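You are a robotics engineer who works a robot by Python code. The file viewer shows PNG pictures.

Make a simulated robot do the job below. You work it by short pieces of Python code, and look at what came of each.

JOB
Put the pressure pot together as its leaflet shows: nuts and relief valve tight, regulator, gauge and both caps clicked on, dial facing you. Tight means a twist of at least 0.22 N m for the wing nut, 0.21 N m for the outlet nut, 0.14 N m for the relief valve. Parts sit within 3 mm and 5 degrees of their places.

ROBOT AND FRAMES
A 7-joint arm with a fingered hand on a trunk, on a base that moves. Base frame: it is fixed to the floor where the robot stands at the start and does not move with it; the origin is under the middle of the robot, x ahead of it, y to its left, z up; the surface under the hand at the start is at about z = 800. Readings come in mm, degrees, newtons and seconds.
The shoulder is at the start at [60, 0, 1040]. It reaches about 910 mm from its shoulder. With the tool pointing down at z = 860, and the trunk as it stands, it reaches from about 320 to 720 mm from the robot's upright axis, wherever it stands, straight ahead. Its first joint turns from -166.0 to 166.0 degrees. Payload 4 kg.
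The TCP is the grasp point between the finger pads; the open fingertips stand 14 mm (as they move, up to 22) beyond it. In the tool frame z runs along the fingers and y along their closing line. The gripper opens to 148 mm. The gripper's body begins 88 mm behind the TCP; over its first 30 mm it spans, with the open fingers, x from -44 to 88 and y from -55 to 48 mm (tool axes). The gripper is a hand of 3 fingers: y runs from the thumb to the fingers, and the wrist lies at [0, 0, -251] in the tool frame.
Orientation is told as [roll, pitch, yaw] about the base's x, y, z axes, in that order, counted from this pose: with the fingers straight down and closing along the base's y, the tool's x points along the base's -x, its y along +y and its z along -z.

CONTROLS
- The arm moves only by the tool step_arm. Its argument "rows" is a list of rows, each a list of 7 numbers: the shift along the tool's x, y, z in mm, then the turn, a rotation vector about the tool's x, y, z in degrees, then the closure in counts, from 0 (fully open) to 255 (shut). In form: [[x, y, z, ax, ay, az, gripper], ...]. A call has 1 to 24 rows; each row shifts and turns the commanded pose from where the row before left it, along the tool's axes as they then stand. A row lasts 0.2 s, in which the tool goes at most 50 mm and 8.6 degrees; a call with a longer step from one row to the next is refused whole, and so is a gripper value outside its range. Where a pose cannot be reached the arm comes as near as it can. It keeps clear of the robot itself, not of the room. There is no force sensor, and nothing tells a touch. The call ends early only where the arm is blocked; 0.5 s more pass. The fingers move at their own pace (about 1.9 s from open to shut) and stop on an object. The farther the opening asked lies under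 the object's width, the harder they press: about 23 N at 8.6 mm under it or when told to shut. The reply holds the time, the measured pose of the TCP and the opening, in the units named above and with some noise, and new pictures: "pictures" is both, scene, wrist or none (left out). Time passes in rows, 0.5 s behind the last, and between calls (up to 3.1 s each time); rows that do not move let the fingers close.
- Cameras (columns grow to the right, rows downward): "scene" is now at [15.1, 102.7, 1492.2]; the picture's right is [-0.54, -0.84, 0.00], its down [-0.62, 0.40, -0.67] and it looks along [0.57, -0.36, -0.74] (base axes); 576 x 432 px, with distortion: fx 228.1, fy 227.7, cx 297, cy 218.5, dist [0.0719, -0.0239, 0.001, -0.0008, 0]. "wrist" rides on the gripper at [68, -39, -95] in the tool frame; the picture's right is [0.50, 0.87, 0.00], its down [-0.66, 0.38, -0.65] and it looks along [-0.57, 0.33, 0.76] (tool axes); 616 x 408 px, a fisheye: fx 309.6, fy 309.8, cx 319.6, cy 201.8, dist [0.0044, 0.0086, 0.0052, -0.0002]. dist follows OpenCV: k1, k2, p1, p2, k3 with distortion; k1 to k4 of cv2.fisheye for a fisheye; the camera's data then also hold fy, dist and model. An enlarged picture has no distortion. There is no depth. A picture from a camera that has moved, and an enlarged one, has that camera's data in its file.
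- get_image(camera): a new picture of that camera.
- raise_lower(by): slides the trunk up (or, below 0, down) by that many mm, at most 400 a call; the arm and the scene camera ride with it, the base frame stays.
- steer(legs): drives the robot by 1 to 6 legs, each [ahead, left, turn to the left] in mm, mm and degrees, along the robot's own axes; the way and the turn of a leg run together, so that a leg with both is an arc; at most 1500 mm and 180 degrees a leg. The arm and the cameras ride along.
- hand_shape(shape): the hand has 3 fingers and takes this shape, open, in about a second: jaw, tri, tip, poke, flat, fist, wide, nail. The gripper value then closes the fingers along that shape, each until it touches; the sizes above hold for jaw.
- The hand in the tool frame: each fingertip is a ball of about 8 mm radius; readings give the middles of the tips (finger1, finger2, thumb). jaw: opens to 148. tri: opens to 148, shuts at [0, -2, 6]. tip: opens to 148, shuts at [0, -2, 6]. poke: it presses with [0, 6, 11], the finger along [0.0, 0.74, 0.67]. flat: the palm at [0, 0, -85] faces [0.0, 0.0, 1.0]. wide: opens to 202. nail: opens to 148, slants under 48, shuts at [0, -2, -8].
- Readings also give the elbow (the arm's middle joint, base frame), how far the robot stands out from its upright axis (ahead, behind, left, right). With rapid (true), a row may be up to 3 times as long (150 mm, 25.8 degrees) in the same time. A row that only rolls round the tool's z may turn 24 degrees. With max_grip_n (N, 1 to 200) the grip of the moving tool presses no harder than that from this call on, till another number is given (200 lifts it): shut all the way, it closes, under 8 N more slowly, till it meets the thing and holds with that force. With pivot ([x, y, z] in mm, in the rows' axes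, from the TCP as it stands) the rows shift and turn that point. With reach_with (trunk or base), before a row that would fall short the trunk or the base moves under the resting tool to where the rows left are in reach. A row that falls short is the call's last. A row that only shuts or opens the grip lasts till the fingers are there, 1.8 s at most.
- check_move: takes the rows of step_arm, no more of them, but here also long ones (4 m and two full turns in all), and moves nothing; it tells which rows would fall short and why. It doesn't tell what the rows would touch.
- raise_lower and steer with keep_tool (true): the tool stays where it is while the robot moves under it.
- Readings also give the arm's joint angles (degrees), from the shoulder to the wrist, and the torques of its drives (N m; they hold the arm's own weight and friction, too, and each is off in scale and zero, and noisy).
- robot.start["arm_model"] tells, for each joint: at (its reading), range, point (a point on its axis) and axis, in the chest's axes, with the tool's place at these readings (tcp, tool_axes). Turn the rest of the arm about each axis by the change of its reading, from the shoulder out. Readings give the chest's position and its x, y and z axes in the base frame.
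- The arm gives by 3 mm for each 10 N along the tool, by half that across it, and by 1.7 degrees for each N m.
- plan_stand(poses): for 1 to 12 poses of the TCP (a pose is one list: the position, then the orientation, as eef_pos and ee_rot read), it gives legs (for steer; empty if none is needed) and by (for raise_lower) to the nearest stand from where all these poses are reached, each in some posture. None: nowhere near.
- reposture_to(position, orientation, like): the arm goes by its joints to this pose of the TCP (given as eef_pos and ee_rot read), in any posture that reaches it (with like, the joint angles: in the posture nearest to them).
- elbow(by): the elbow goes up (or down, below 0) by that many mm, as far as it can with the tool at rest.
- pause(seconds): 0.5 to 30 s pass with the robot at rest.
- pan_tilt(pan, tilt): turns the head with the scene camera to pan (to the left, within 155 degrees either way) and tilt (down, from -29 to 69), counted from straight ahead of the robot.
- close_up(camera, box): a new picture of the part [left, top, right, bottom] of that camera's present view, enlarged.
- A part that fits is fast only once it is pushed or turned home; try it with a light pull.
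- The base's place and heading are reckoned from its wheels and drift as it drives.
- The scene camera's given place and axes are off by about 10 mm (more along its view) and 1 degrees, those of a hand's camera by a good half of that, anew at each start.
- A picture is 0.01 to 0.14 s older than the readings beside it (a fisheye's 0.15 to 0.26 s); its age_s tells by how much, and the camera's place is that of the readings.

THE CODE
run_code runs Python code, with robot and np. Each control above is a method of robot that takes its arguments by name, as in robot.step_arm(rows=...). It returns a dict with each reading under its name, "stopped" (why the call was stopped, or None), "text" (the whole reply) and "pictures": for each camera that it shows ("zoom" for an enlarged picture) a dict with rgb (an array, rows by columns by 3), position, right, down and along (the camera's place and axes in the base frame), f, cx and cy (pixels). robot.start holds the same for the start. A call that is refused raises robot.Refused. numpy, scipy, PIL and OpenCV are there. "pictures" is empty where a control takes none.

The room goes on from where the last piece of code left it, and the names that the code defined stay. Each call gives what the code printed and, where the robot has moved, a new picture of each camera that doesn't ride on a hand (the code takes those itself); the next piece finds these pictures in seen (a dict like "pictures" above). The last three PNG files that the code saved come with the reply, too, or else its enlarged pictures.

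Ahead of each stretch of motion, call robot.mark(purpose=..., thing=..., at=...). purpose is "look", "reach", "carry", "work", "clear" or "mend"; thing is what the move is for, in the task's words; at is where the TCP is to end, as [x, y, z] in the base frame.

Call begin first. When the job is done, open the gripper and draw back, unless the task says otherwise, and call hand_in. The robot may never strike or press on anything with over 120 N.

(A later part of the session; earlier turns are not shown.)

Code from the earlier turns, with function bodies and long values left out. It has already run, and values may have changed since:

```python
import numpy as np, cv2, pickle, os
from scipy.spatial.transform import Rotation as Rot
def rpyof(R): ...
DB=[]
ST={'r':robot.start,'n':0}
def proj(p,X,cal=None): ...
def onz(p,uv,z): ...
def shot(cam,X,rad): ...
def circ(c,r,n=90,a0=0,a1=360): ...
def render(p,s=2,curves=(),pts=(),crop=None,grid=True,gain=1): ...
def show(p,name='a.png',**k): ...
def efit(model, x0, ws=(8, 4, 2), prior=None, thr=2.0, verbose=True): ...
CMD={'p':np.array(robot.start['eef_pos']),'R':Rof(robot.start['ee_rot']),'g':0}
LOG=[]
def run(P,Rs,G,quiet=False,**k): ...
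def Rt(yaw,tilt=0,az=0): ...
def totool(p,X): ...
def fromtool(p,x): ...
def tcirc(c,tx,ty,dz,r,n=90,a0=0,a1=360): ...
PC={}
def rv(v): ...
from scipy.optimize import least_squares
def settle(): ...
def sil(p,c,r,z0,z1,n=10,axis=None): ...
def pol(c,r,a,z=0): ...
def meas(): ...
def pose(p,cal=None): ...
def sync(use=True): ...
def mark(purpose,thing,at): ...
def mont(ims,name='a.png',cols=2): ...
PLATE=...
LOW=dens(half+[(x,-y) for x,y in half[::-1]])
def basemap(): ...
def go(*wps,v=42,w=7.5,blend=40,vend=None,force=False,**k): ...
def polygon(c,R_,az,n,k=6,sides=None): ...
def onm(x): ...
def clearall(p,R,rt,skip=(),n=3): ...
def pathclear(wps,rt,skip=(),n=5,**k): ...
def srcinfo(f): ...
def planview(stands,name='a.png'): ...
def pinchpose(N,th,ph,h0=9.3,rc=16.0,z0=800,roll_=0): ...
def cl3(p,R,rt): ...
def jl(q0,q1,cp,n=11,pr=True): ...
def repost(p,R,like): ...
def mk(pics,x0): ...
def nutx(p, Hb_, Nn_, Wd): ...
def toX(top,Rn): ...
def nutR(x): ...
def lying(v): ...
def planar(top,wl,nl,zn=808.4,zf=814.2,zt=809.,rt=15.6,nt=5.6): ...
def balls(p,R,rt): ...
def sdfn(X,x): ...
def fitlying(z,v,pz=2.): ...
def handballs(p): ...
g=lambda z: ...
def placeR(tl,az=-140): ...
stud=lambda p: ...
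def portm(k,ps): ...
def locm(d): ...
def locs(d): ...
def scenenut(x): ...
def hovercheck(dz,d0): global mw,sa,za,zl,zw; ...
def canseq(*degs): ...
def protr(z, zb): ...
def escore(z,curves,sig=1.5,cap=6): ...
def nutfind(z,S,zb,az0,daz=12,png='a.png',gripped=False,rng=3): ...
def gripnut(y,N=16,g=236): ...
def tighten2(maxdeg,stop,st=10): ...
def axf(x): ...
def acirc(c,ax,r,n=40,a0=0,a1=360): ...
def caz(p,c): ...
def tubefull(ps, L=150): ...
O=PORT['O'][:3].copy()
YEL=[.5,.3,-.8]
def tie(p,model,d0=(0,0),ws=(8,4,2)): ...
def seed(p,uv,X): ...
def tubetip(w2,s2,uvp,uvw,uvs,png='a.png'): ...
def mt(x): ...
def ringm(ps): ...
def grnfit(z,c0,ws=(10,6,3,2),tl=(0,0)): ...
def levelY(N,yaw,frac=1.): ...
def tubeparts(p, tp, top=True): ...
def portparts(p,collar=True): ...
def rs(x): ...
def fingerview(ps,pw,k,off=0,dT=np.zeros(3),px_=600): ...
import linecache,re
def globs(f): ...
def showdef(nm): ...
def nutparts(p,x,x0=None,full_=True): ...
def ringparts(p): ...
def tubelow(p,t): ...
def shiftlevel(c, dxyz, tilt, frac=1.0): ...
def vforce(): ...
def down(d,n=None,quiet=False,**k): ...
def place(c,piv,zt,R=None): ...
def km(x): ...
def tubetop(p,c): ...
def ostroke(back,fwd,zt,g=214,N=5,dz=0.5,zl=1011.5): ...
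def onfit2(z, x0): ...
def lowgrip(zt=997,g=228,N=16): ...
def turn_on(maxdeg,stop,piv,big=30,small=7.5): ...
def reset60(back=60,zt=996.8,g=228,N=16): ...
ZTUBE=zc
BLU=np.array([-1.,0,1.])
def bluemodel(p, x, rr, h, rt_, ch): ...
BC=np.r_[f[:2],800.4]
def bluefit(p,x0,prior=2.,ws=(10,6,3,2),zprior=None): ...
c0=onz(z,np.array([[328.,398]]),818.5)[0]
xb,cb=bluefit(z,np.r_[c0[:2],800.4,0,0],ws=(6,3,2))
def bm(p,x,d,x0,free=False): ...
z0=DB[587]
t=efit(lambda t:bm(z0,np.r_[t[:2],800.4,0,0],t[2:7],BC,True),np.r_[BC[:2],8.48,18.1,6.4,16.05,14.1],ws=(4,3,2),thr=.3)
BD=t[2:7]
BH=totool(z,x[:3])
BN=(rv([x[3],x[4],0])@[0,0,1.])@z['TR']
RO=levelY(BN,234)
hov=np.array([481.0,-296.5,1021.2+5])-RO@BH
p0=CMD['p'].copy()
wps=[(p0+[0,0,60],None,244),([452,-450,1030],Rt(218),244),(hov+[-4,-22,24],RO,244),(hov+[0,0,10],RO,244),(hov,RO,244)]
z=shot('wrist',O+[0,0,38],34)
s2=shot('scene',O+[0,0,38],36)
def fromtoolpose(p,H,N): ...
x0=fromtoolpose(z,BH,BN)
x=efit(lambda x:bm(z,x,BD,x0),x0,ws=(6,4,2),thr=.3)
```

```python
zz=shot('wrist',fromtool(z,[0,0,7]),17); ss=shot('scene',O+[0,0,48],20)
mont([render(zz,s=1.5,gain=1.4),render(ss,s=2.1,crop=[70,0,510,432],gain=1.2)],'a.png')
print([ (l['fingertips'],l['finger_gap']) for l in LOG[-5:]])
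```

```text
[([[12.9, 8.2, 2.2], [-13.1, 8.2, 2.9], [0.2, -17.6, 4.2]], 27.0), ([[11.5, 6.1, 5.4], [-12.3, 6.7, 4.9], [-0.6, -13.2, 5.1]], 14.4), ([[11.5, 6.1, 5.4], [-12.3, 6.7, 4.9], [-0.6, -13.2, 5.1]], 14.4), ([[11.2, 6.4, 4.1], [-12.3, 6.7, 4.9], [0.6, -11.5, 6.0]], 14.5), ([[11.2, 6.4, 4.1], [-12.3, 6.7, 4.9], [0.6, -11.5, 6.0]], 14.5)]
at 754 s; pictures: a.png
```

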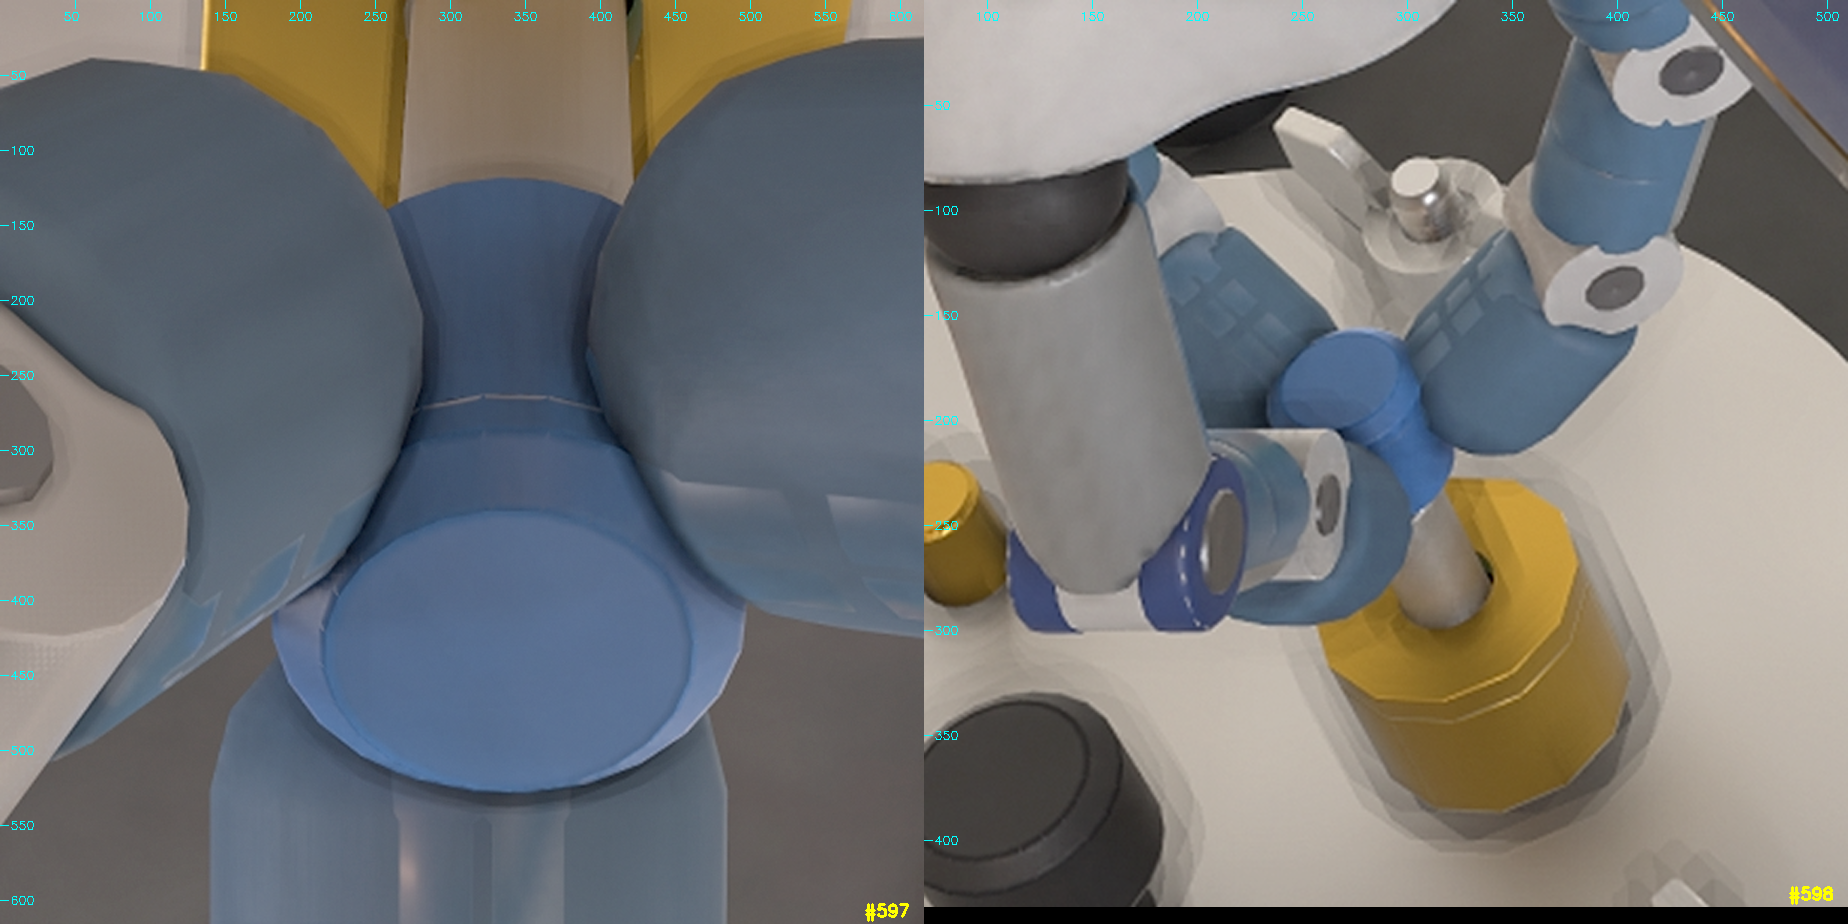

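```python
def ptfit(p,x0,pts):
    # pts: (height, radius, azimuth from the camera, pixel)
    def res(x):
        a=caz(p,x0); return np.concatenate([proj(p,tcirc(x[:3],x[3],x[4],h_,r_,2,a+az,a+az)[:1])[0]-np.array(uv) for h_,r_,az,uv in pts])
    return least_squares(res,x0).x
x1=ptfit(zz,x0,[(0,8.49,0,(340,118)),(14.06,8.49,0,(338,263)),(15.99,8.49,0,(338,286)),(18.41,6.44,0,(338,339)),(18.41,6.44,180,(339,526)),(18.41,0,0,(339,428))]); print(x1)
x1[2]=x0[2] if abs(x1[2]-x0[2])>3 else x1[2]
x=efit(lambda x:bm(zz,x,BD,x0),x1,ws=(8,5,3,2),thr=.25); print(totool(zz,x[:3]),(rv([x[3],x[4],0])@[0,0,1.])@zz['TR'])
# tie both pictures to the outlet nut
NT=np.r_[O[:2],996.0,0,0,5.6]
def nutvis(p):
    ac=caz(p,NT); k0=int(np.floor(((ac-NT[5])%360)/30)); S_=lambda idx:[(k0+i)%12 for i in idx]
    top=S_((-2,-1,0,1,2)) if p['cam']=='wrist' else S_((-1,0,1,2,3,4))
    return [(p,c_,0) for c_ in polygon(NT[:3],15.66,NT[5],12,sides=top)]+[(p,c_,0,YEL) for c_ in polygon(NT[:3]-[0,0,27.8],15.66,NT[5],12,sides=S_((-2,-1,0,1,2)))]
dw=tie(z,lambda:nutvis(z),d0=(-1,.5),ws=(10,6,3,2)); ds=tie(ss,lambda:nutvis(ss),d0=(0,0),ws=(10,6,3,2))
def tubehi(p,t,hi):
    ax=np.r_[t[2:4]-t[:2],24.6]; ax/=np.linalg.norm(ax); return [(p,s_,0) for s_ in sil(p,np.r_[t[:2],996],5.0,2,hi,12,ax)]
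tt=efit(lambda t:tubehi(z,t,15)+tubehi(ss,t,12)+tubehi(zz,t,15),np.r_[O[:2],O[:2]],ws=(6,3,2),thr=.5,prior=lambda t:np.r_[(t[:2]-O[:2])/.4,(t[2:]-t[:2])/.5])
def bs(p,x,x0):
    a=caz(p,x0); T=lambda dz,r,n,a0,a1:tcirc(x[:3],x[3],x[4],dz,r,n,a+a0,a+a1)
    return [(p,T(0,8.49,12,15,70),0,BLU),(p,T(18.41,6.44,30,-110,110),0),(p,T(15.99,8.49,20,150,280),0,BLU)]
xj0=x+np.r_[dw,0,0,0]
xj=efit(lambda x:bm(zz,x,BD,x0)+bs(ss,x,x0),xj0,ws=(6,3,2),thr=.25)
print('tube top',tt[2:]-O[:2],'cap',xj0[:3]-O,xj[:3]-O,xj[3:])
mont([render(zz,s=1.5,gain=1.4,curves=[k[1] for k in bm(zz,xj,BD,x0)+tubehi(zz,tt,15)]),render(ss,s=3,crop=[170,110,470,410],gain=1.2,curves=[k[1] for k in bs(ss,xj,x0)+nutvis(ss)+tubehi(ss,tt,12)])],'a.png')
```

```text
[ 481.13 -297.98 1024.38    1.76    0.38]
fit [ 481.35 -296.31 1027.24    0.88   -0.01] n 95 of 110 med 0.46 px in 0.63
[ 0.04  2.79 15.14] [ 0.01 -0.07 -1.  ]
fit [-2.12  1.93] n 58 of 60 med 0.34 px in 0.78
fit [-0.48  0.03] n 66 of 66 med 0.42 px in 0.71
fit [ 479.34 -295.63  479.46 -294.84] n 71 of 72 med 0.41 px in 0.73
fit [ 479.22 -294.35 1027.31    0.72    0.06] n 136 of 172 med 0.61 px in 0.53
tube top [-0.18  0.79] cap [-0.41  1.25 46.59] [-0.42  1.28 46.66] [0.72 0.06]
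at 754 s; pictures: a.png
```

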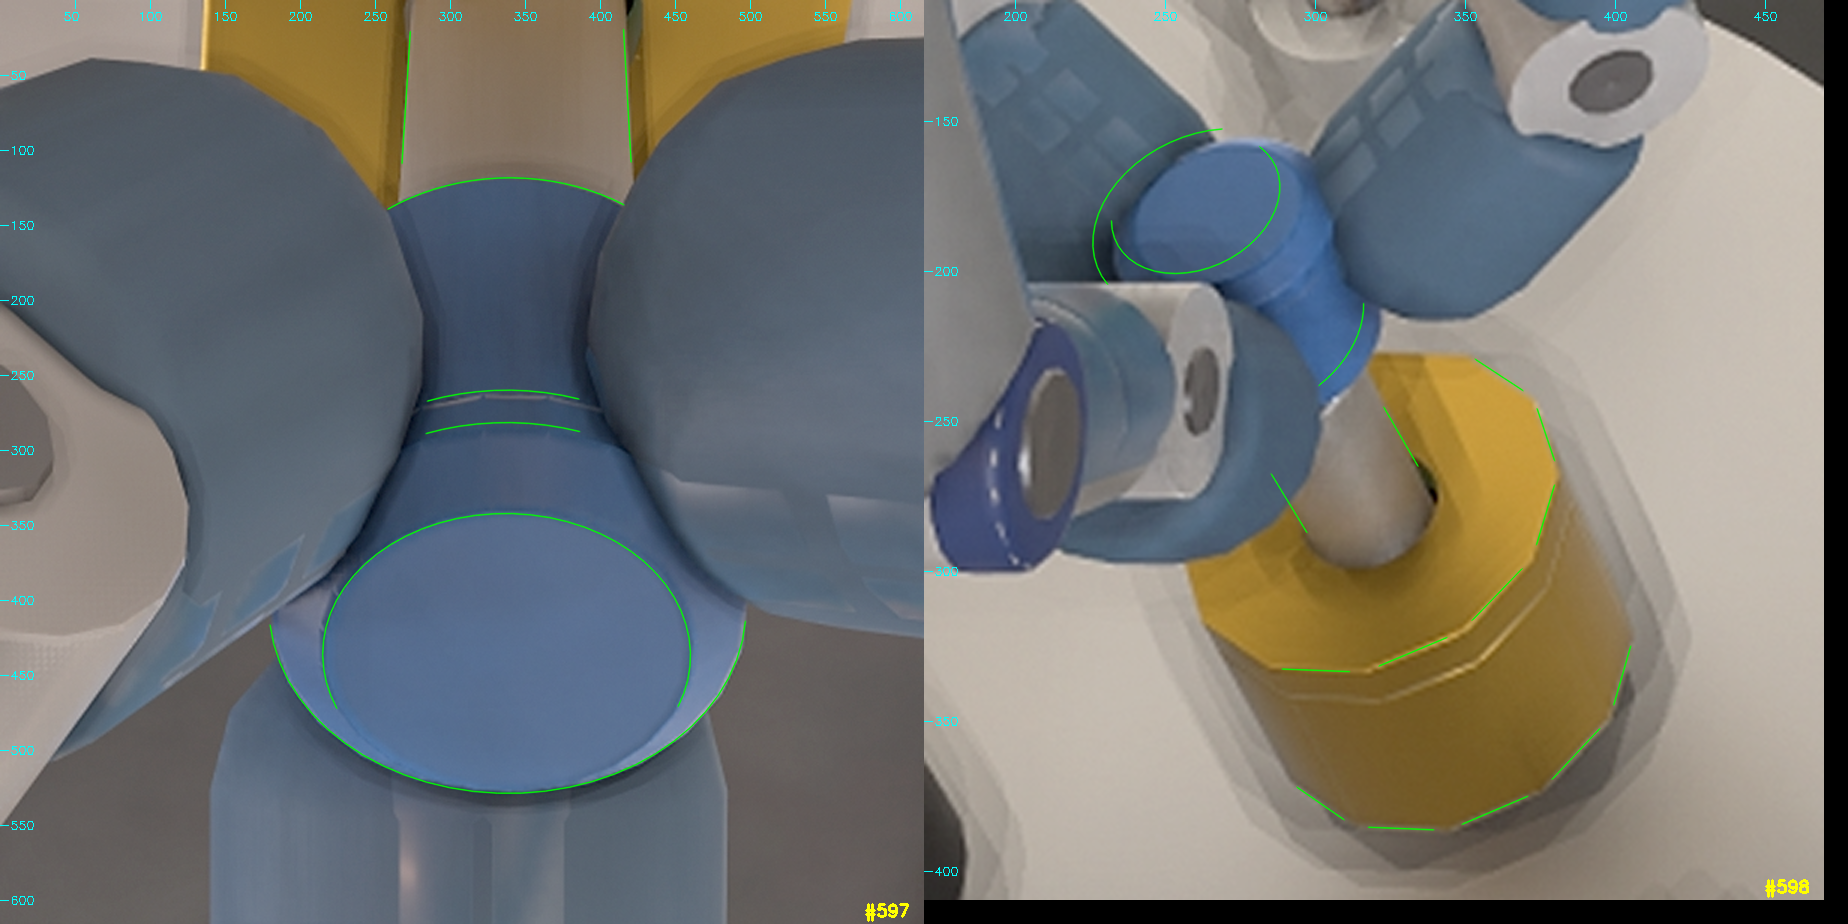

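```python
o_,_=pose(zz); best=[]
for k_ in (1.5,2.2,3):
    xs0=xj.copy(); d_=(xj[:3]+[0,0,9]-o_); xs0[:3]+=d_/np.linalg.norm(d_)*k_
    def mm(t):
        bd=BD*t[5]
        return bm(zz,t[:5],bd,x0)+bs(ss,t[:5],x0)*2
    t_=efit(mm,np.r_[xs0,1+k_/130],ws=(6,4,2),thr=.25); print(t_[:3]-O); best.append(t_)
xj2=best[1]
tt=efit(lambda t:tubehi(z,t,15)+[(a_,b_,0) for a_,b_,_ in tubehi(ss,t,12)]+tubehi(zz,t,15),np.r_[O[:2]-[0,.3],O[:2]-[0,.3]],ws=(6,3,2),thr=.5,prior=lambda t:np.r_[(t[:2]-O[:2])/.4,(t[2:]-t[:2])/.3]); print(tt-np.r_[O[:2],O[:2]])
mont([render(zz,s=1.5,gain=1.4,curves=[k[1] for k in bm(zz,xj2[:5],BD*xj2[5],x0)+tubehi(zz,tt,15)]),render(ss,s=3,crop=[170,110,470,410],gain=1.2,curves=[k[1] for k in bs(ss,xj2[:5],x0)+nutvis(ss)+tubehi(ss,tt,12)]+[circ(np.r_[tt[2:],1019.65],5)])],'a.png')
# the free tube top seen earlier
s3=DB[590]; d3=tie(s3,lambda:nutvis(s3),d0=(0,0),ws=(4,2))
zt_=ZTUBE; dz_=tie(zt_,lambda:nutvis(zt_),d0=(-1.7,1.2),ws=(6,3,2))
ft=efit(lambda t:[(p_,circ(t[:3],t[3],30),0) for p_ in (s3,zt_)],np.r_[O[:2],1020.3,2.62],ws=(8,4,2),thr=1.); print('tube top (free views)',ft[:3]-O)
```

```text
fit [ 479.16 -295.65 1025.34    0.67   -0.08    1.02] n 199 of 234 med 0.66 px in 0.53
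[-0.48 -0.02 44.69]
fit [ 479.16 -295.65 1025.34    0.65   -0.06    1.02] n 194 of 234 med 0.62 px in 0.54
[-0.48 -0.02 44.69]
fit [ 479.17 -295.66 1025.33    0.66   -0.12    1.02] n 194 of 234 med 0.60 px in 0.56
[-0.47 -0.03 44.68]
fit [ 479.38 -295.39  479.36 -295.37] n 71 of 72 med 0.43 px in 0.72
[-0.26  0.24 -0.28  0.26]
fit [-0.77  0.14] n 66 of 66 med 0.30 px in 0.86
fit [-1.65  1.76] n 60 of 60 med 0.42 px in 0.87
fit [ 479.28 -295.57 1020.61    3.03] n 60 of 60 med 0.17 px in 0.90
tube top (free views) [-0.36  0.06 39.96]
at 754 s; pictures: a.png
```

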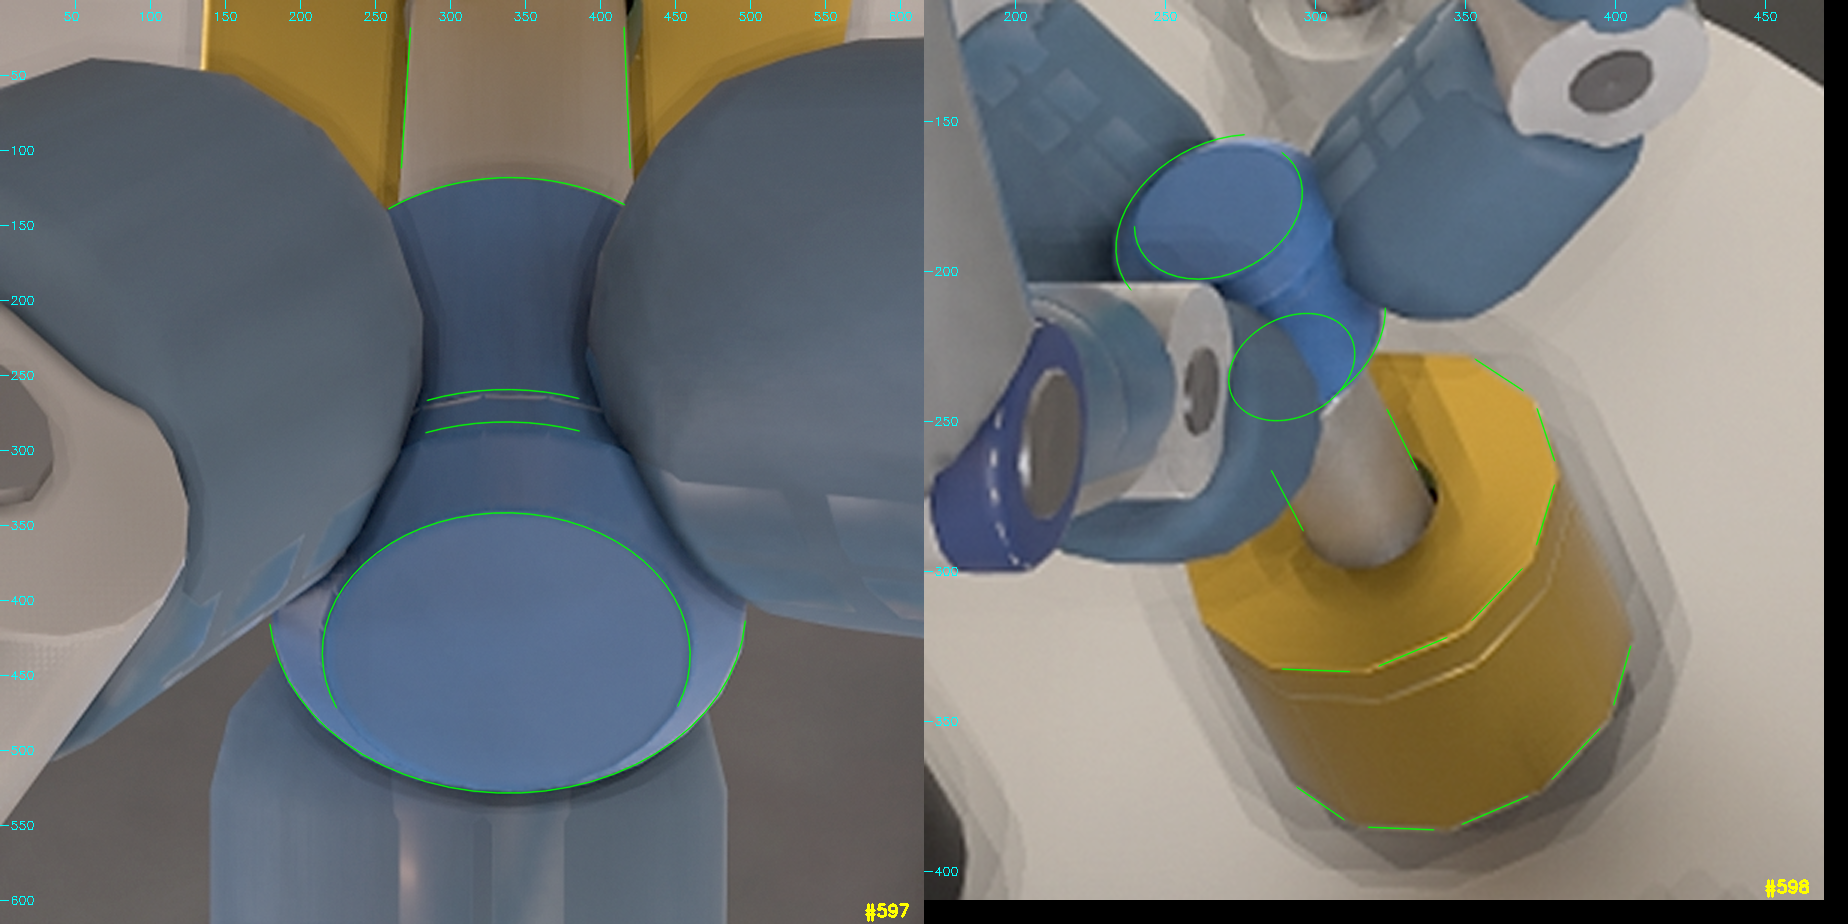

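```python
AM=robot.start['arm_model']
def jac(r):
    q=np.array(r['joint angles']); Q=np.eye(3); t=np.zeros(3); P=[];A=[]
    for i in range(7):
        p=Q@np.array(AM['point'][i])+t; a=Q@np.array(AM['axis'][i]); P.append(p); A.append(a)
        Qi=Rot.from_rotvec(a*np.radians(q[i]-AM['at'][i])).as_matrix(); t=Qi@(t-p)+p; Q=Qi@Q
    tcp=Q@np.array(AM['tcp'])+t
    Ct=Q@np.array(AM['tool_axes']).T            # tool axes in the chest frame
    W=meas()[1]@Ct.T                            # chest -> map
    return np.array([W@np.cross(a,tcp-p)/1000 for p,a in zip(P,A)]),np.array([W@a for a in A])
SIG=np.array([.15,.25,.2,.25,.06,.08,.025])
def force(t0,r=None):
    r=r or ST['r']; Jv,Jw=jac(r); d=np.array(r['joint torques'])-t0
    A=np.c_[Jv,Jw[:,2]]/SIG[:,None]; s=np.linalg.lstsq(A,-d/SIG,rcond=None)[0]; return s   # force on the tool (N), twist about z
def press(steps,t0,fmax=30):
    for d in steps:
        down(d,quiet=True); F=force(t0); print('z %.1f'%CMD['p'][2],'F',np.round(F[:3],1),'err',np.round(meas()[0]-CMD['p'],1),ST['r']['fingertips'])
        if F[2]>fmax: break
    return F
t0=np.array(ST['r']['joint torques']); ZH=CMD['p'][2]
p=CMD['p'].copy(); run(np.array([p+[.15,.1,-d] for d in (2,3.8,5.2,6.6,8.5,11)]),[CMD['R']]*6,[CMD['g']]*6,quiet=True); print(force(t0))
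if force(t0)[2]<4: press([3,2.5,2],t0,6)
z=shot('wrist',O+[0,0,30],30); ss=shot('scene',O+[0,0,35],20)
mont([render(z,s=1.4,gain=1.3),render(ss,s=2.1,crop=[70,0,510,432],gain=1.2)],'a.png'); print(ZH-CMD['p'][2])
```

```text
[ 0.26  0.45 -0.64  0.01]
z 1028.5 F [-0.   0.1  0.6] err [-0.2 -0.5 -0.1] [[11.2, 7.4, 5.3], [-12.3, 6.7, 4.9], [0.6, -11.5, 6.0]]
z 1026.0 F [0.7 1.9 0.5] err [-1.5  0.  -0.4] [[11.2, 7.4, 5.3], [-12.3, 6.7, 4.9], [0.6, -11.5, 6.0]]
z 1024.0 F [0.6 0.8 0.9] err [-0.2  0.7  0.5] [[11.2, 7.4, 5.3], [-12.3, 6.7, 4.9], [0.6, -11.5, 6.0]]
18.5
at 758 s; pictures: scene, a.png
```

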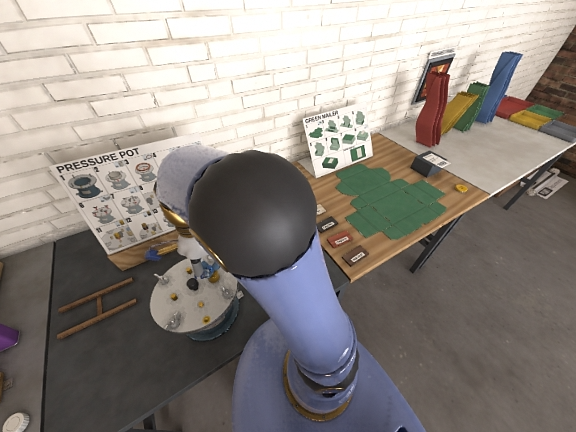

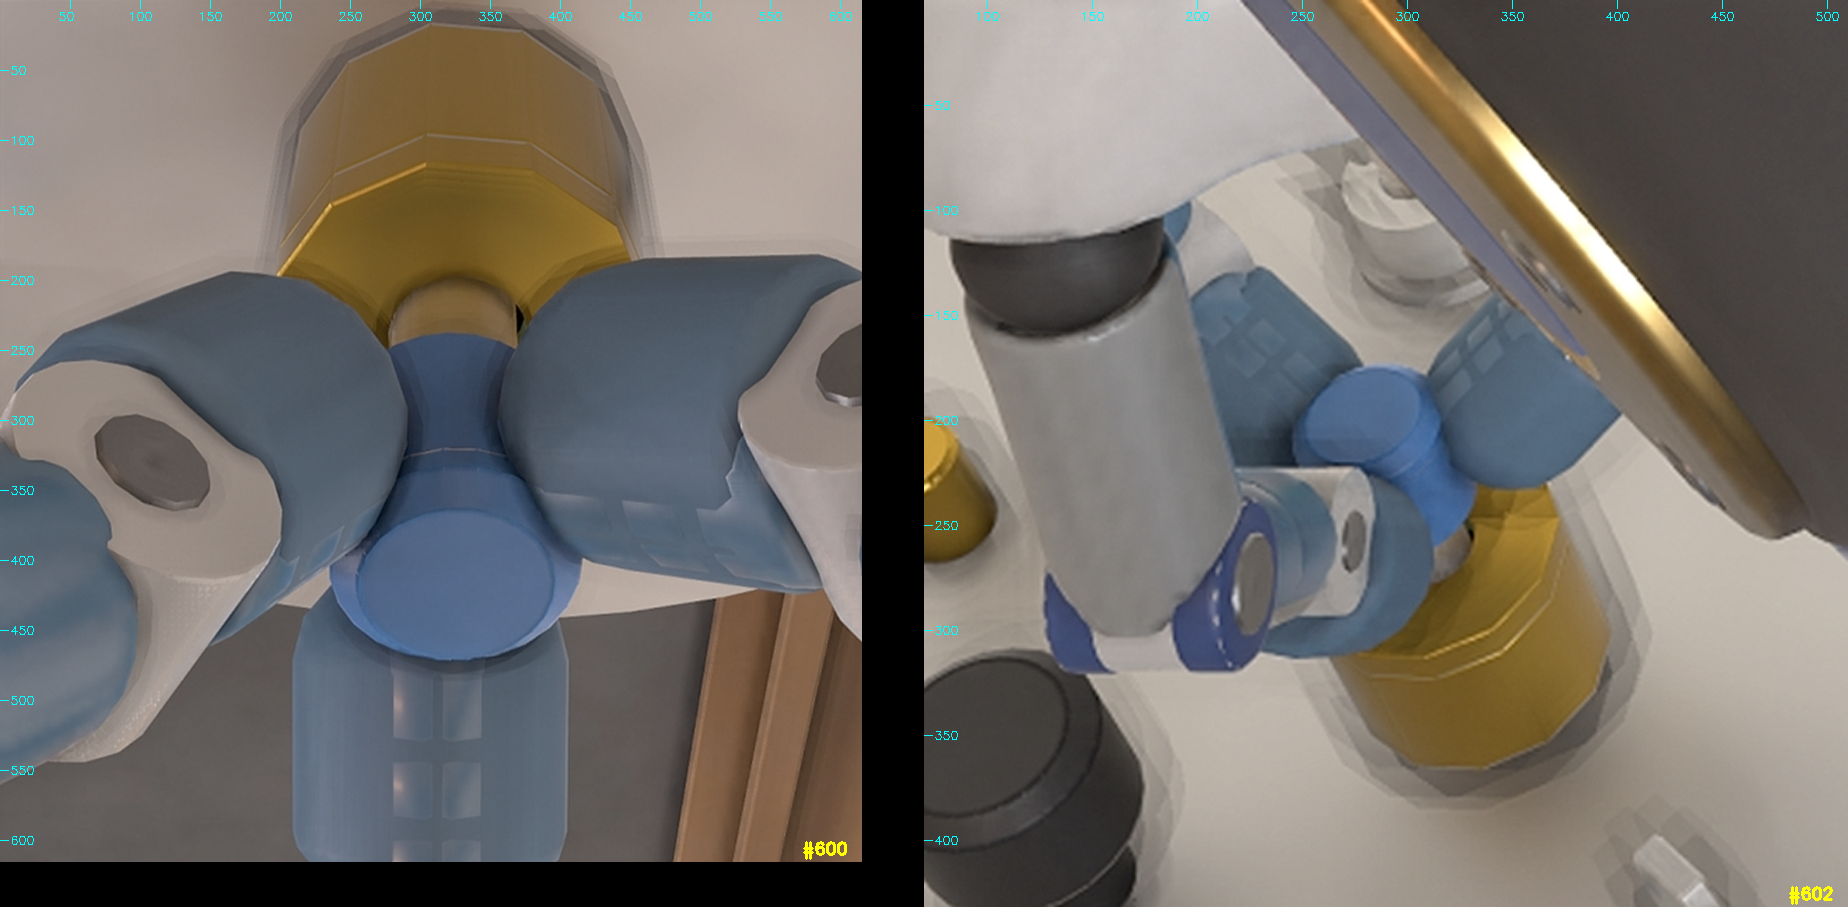

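```python
mark('work','blue cap',CMD['p']+[0,0,-5])
def caph(z):
    # gap between the cap's lower rim and the nut's top, along the camera's side
    dw=tie(z,lambda:nutvis(z),d0=(-1.9,1.6),ws=(8,4,2))
    a=caz(z,O); best=max(np.arange(1003,1012,.1),key=lambda h:escore(z,[circ([O[0]-.3,O[1]+.1,h],8.49,20,a-22,a+22)]))
    return round(best,1)
HS=[(CMD['p'][2],caph(z))]
for d in (2,2,2,2):
    down(d,quiet=True,max_grip_n=22); F=force(t0); z=shot('wrist',O+[0,0,30],30)
    print('z %.1f'%CMD['p'][2],'F',np.round(F[:3],1),'err',np.round(meas()[0]-CMD['p'],1),ST['r']['fingertips'],z['id'])
    if F[2]>17: break
ims=[render(DB[i],s=1,gain=1.3) for i in [600]+[p['id'] for p in DB[603:] if p['cam']=='wrist' and p['rgb'].shape[0]>500]]; mont(ims,'a.png',3); print(HS)
```

```text
fit [-2.4   0.64] n 40 of 60 med 0.17 px in 0.85
z 1022.0 F [0.2 0.7 4. ] err [-0.4  0.   2. ] [[11.2, 6.6, 3.4], [-12.3, 6.7, 4.9], [-0.4, -11.1, 3.9]] 604
z 1020.0 F [-1.2  2.   7.7] err [-1.   0.8  3.2] [[11.2, 6.6, 3.4], [-12.7, 7.8, 4.7], [-0.4, -11.1, 3.9]] 606
z 1018.0 F [-0.2  1.2 12.1] err [-0.5  0.   3.5] [[10.0, 7.5, 3.9], [-11.7, 8.7, 4.1], [-0.4, -11.1, 3.9]] 608
z 1016.0 F [-1.6  2.2 14.3] err [-0.4  0.   5.3] [[10.0, 7.5, 3.9], [-12.5, 7.4, 3.6], [-0.4, -11.1, 3.9]] 610
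[(np.float64(1024.0464076908925), np.float64(1003.0))]
at 760 s; pictures: scene, a.png
```

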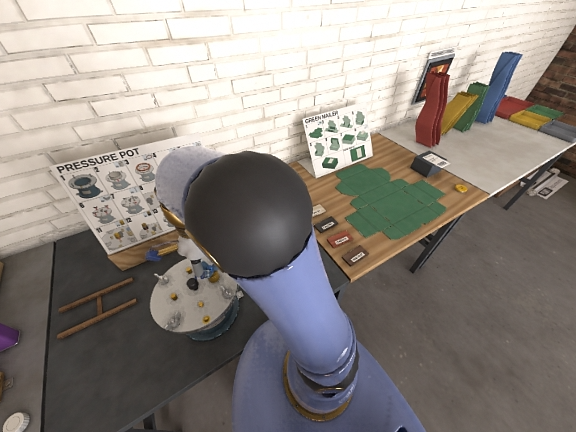

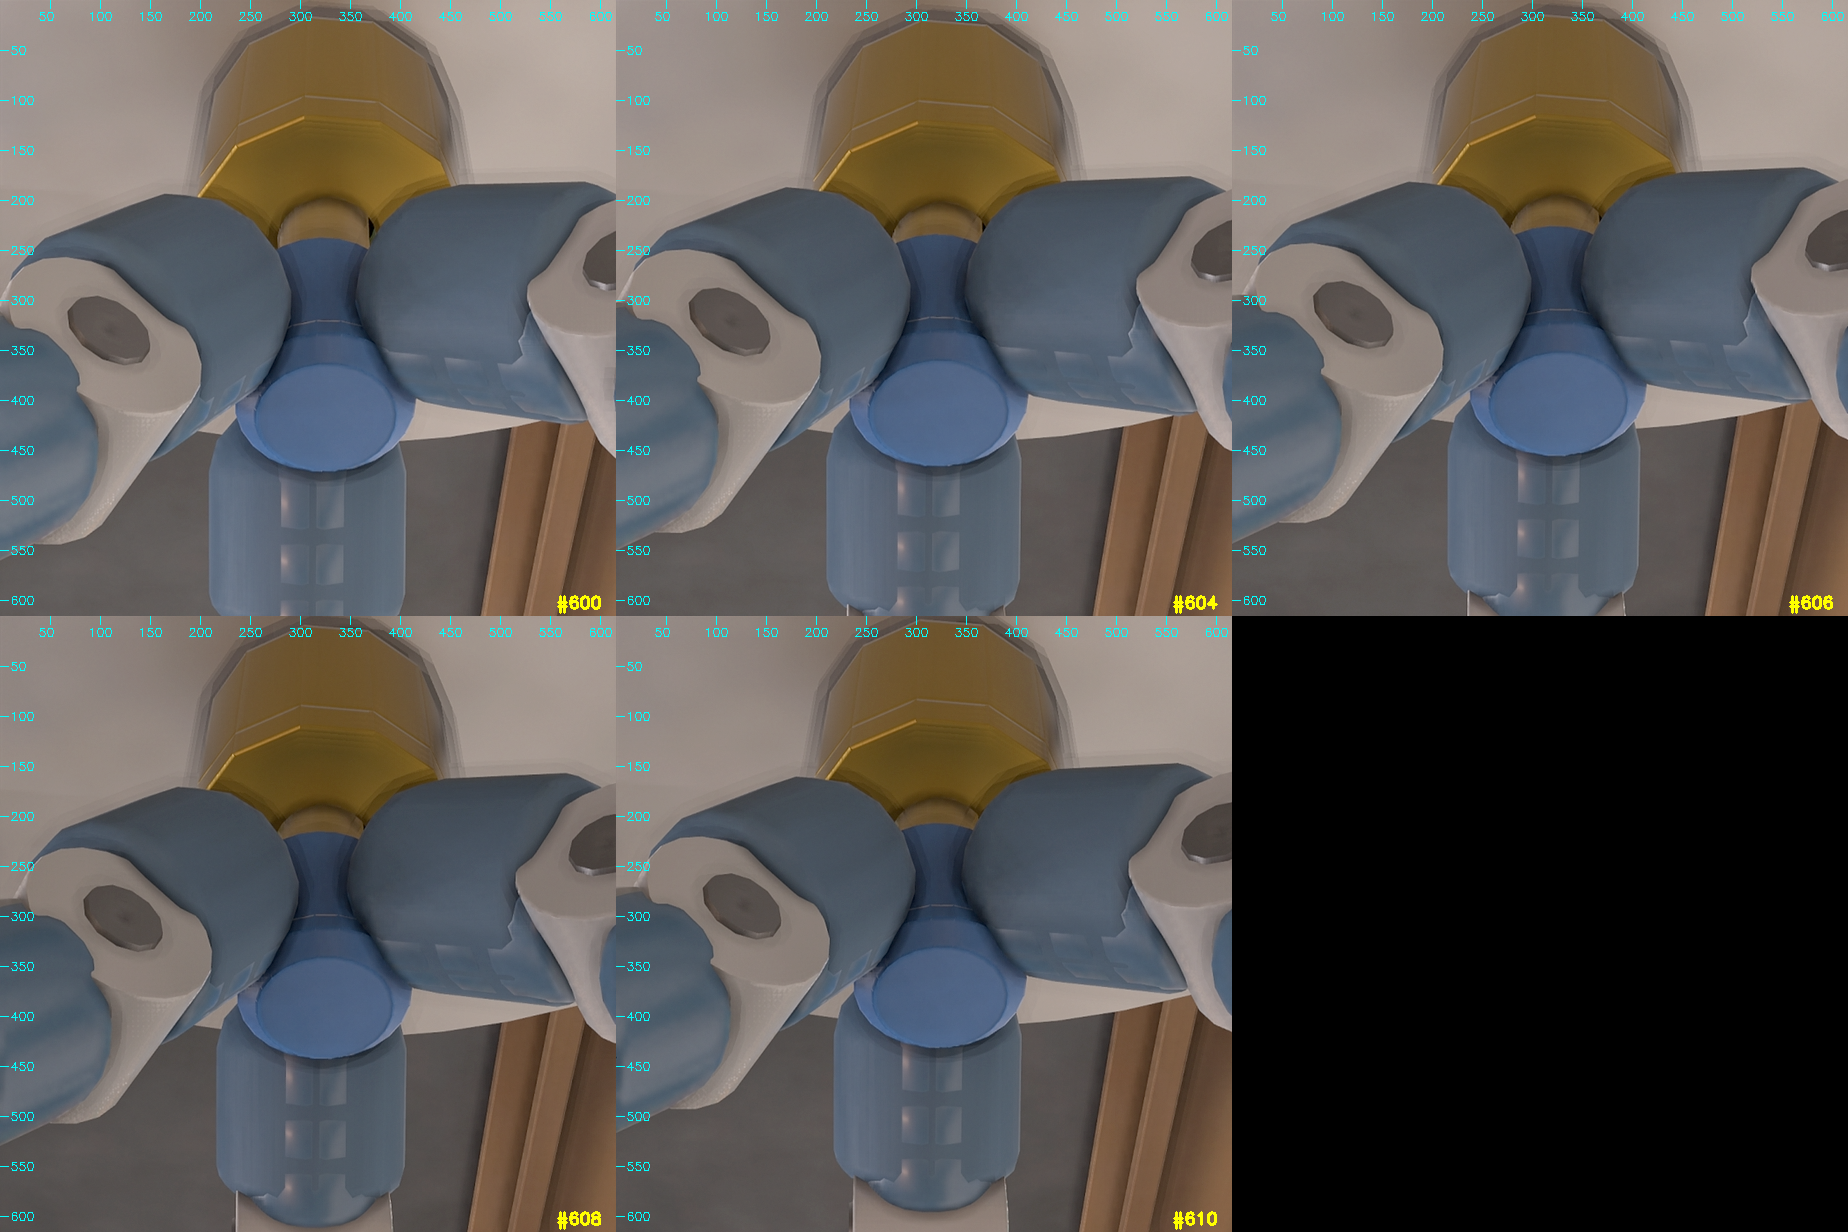

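```python
def caph(z,uvc,uvr,dz):
    k=(z['cam'],z['n']); PC[k]=np.r_[0,0,0,0,0,dz]
    Xc=pol(NT[:3],15.66,NT[5]+90)
    d=(Xc-onz(z,np.array([uvc],float),Xc[2])[0])[:2]; PC[k]=np.r_[0,0,0,d,dz]
    def m(d_): PC[k]=np.r_[0,0,0,d_,dz]; return [q for q in nutvis(z)[1:4]]
    d=efit(m,d,ws=(3,2),thr=1,verbose=False); m(d)
    a=caz(z,O); hs=np.arange(1000,1010,.02); h0=hs[np.argmin([abs(proj(z,pol([O[0]-.3,O[1]+.1,h],8.49,a))[0][1]-uvr) for h in hs])]
    h=efit(lambda h:[(z,circ([O[0]-.3,O[1]+.1,h[0]],8.49,16,a-18,a+18),0)],[h0],ws=(3,2),thr=.5,verbose=False)[0]
    return round(h,2),np.round(d,2)
for i,uvc,uvr,dz in [(600,(304,117),237,.3),(604,(302,122),234,1.2),(606,(303,116),226,2.4),(608,(301,110),215,3.6),(610,(299,104),207,4.5)]: print(i,caph(DB[i],uvc,uvr,dz))
ss=shot('scene',O+[0,0,35],20); show(ss,'a.png',s=2.2,gain=1.2)
```

```text
600 (np.float64(1008.85), array([-2.68,  0.94]))
604 (np.float64(1007.33), array([-2.41,  1.9 ]))
606 (np.float64(1007.07), array([-2.57,  1.74]))
608 (np.float64(1006.17), array([-2.24,  1.82]))
610 (np.float64(1005.97), array([-2.42,  1.65]))
at 760 s; pictures: a.png
```

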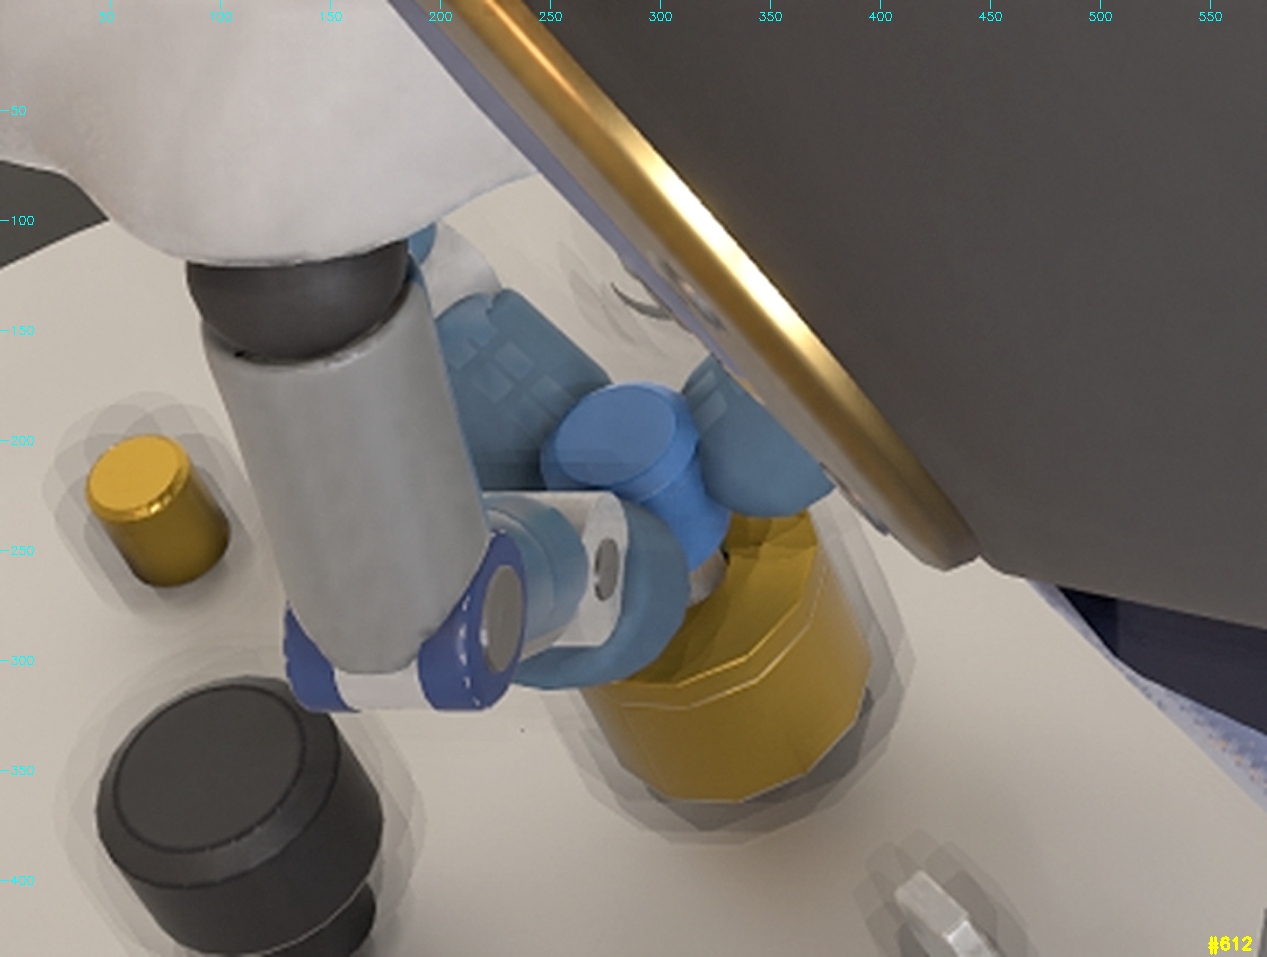

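```python
for d in (-5.5,-2,-1.5):
    down(d,quiet=True); F=force(t0); z=shot('wrist',O+[0,0,30],30)
    print('z %.1f'%CMD['p'][2],'F',np.round(F[:3],1),'err',np.round(meas()[0]-CMD['p'],1),ST['r']['fingertips'],z['id'])
    if F[2]<-5: break
ims=[render(p,s=1,gain=1.3) for p in DB[613:] if p['cam']=='wrist' and p['rgb'].shape[0]>500]; mont(ims,'a.png',3)
```

```text
z 1021.5 F [0.  2.3 4.7] err [-0.6 -0.1  0.5] [[10.9, 6.8, 4.5], [-12.5, 7.4, 3.6], [-0.4, -11.1, 3.9]] 614
z 1023.5 F [-1.7  2.  -1.8] err [-1.6  0.2 -1.8] [[10.9, 6.8, 4.5], [-11.7, 7.0, 5.1], [-0.4, -11.1, 3.9]] 616
z 1025.0 F [-1.9  1.9 -6.2] err [-1.6  0.2 -3. ] [[10.9, 6.8, 4.5], [-11.7, 7.0, 5.1], [-0.4, -11.1, 3.9]] 618
at 761 s; pictures: scene, a.png
```

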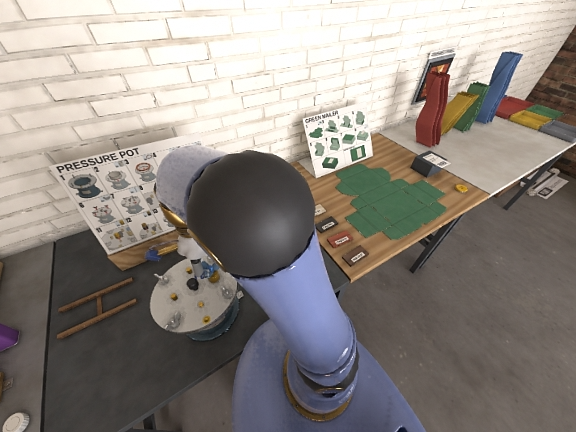

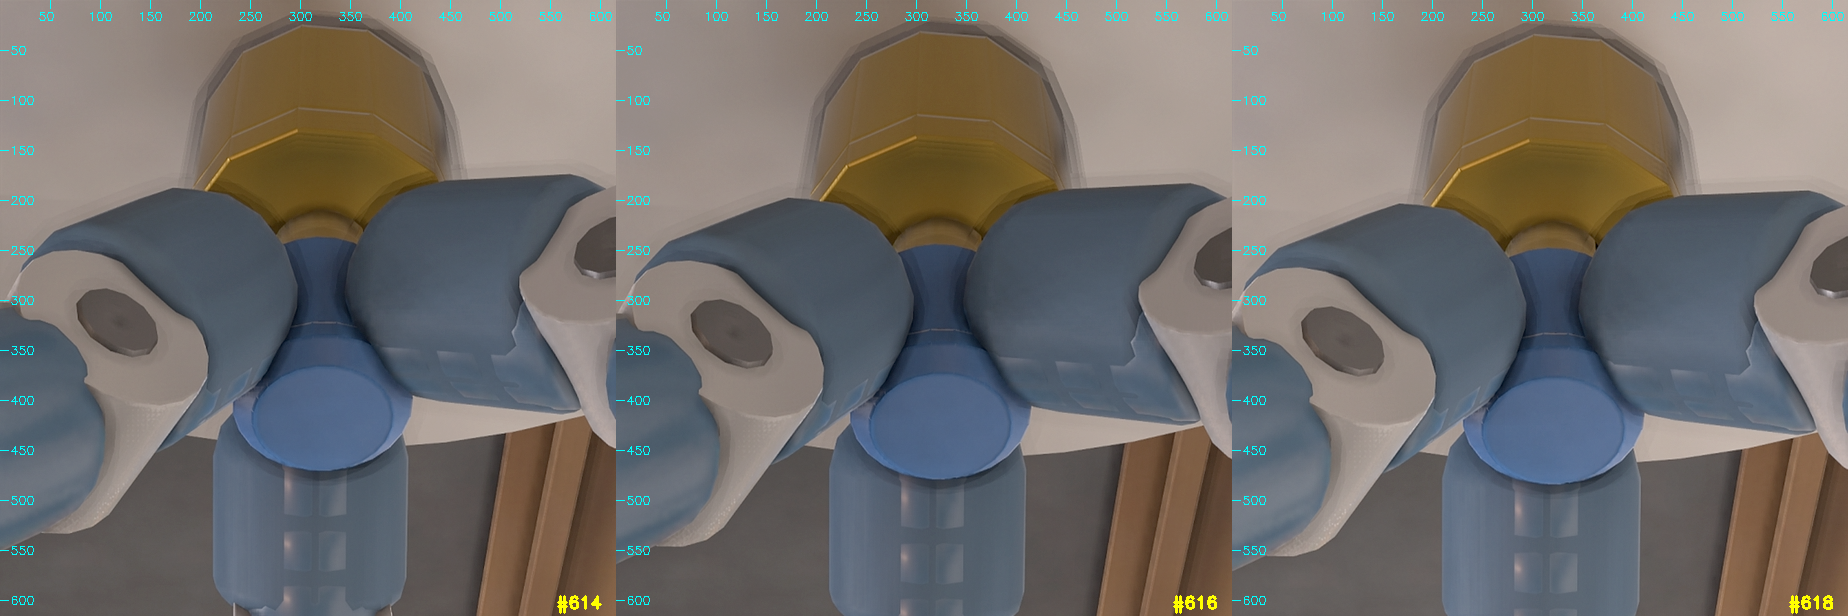

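```python
ks=sorted([k for k in linecache.cache if k.startswith('code')],key=lambda k:int(re.sub(r'\D','',k) or 0))
for nm in ['clear','shoulder','basemap','leg_to','arcpath','drive','reloc','ik','fkw','chestpose','d_leaflet','d_wall','trunk','repost']: showdef(nm)
print(basemap(), PLATE if np.size(PLATE)<30 else np.shape(PLATE), np.shape(LOW))
```

```text
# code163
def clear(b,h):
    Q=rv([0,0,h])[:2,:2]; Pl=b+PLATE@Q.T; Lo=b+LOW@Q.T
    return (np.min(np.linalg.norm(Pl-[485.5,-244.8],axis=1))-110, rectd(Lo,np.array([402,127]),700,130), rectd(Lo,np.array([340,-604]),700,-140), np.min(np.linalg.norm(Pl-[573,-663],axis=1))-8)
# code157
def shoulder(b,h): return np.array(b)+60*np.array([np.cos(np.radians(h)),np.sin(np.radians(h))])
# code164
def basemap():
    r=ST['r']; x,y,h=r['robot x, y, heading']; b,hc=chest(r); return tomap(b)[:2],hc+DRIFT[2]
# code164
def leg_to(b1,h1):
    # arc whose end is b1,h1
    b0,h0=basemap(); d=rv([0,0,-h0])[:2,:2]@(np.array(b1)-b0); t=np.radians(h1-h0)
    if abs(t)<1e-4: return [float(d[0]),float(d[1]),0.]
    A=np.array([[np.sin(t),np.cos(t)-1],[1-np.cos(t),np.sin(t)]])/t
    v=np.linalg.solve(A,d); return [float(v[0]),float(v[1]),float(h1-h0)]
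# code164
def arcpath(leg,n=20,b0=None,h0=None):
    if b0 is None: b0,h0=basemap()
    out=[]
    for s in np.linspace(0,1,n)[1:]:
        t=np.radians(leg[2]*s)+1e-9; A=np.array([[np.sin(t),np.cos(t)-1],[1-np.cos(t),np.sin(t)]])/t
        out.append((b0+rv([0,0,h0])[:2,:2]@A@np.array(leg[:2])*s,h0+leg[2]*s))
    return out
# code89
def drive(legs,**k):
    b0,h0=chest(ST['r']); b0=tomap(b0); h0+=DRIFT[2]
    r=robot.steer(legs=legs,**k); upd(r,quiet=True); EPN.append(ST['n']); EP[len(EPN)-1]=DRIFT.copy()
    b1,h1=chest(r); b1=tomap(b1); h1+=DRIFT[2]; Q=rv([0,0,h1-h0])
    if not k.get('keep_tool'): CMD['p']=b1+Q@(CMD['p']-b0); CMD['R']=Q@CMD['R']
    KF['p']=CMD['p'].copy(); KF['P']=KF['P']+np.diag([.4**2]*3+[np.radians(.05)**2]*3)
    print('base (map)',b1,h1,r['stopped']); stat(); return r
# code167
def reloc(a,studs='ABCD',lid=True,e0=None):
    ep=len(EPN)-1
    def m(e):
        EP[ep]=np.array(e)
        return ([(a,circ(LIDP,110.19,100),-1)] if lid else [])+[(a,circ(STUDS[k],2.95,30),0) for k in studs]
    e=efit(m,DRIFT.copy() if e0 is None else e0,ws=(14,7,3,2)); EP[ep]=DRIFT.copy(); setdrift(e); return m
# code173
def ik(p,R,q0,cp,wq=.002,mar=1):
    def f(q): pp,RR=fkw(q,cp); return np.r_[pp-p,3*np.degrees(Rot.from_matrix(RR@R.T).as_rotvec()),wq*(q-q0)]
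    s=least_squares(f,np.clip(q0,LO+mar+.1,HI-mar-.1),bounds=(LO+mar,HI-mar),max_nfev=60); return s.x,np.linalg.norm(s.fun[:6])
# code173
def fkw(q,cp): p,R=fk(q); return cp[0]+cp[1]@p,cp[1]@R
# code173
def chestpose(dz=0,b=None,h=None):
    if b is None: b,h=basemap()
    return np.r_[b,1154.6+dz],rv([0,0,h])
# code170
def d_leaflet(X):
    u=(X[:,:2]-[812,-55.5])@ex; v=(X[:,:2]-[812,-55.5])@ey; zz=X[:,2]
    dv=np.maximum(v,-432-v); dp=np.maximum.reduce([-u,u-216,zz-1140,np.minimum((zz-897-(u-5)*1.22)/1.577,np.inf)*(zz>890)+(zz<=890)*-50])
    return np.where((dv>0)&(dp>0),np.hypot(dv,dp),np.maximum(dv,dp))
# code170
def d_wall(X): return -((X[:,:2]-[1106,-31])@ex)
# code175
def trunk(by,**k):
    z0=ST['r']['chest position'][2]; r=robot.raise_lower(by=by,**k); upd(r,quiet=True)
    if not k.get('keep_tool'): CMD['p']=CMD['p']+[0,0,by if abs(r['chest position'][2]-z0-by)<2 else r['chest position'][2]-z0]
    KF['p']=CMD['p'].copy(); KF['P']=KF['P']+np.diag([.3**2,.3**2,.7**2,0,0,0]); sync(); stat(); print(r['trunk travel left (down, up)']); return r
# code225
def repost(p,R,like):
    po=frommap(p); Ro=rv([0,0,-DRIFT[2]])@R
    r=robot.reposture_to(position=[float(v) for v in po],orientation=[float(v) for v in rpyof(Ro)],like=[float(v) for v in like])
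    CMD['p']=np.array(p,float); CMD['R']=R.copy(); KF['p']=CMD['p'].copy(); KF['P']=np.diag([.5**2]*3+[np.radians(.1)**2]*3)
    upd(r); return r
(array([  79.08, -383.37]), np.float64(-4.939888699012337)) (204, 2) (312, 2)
at 761 s; pictures: none, as the robot has not moved
```

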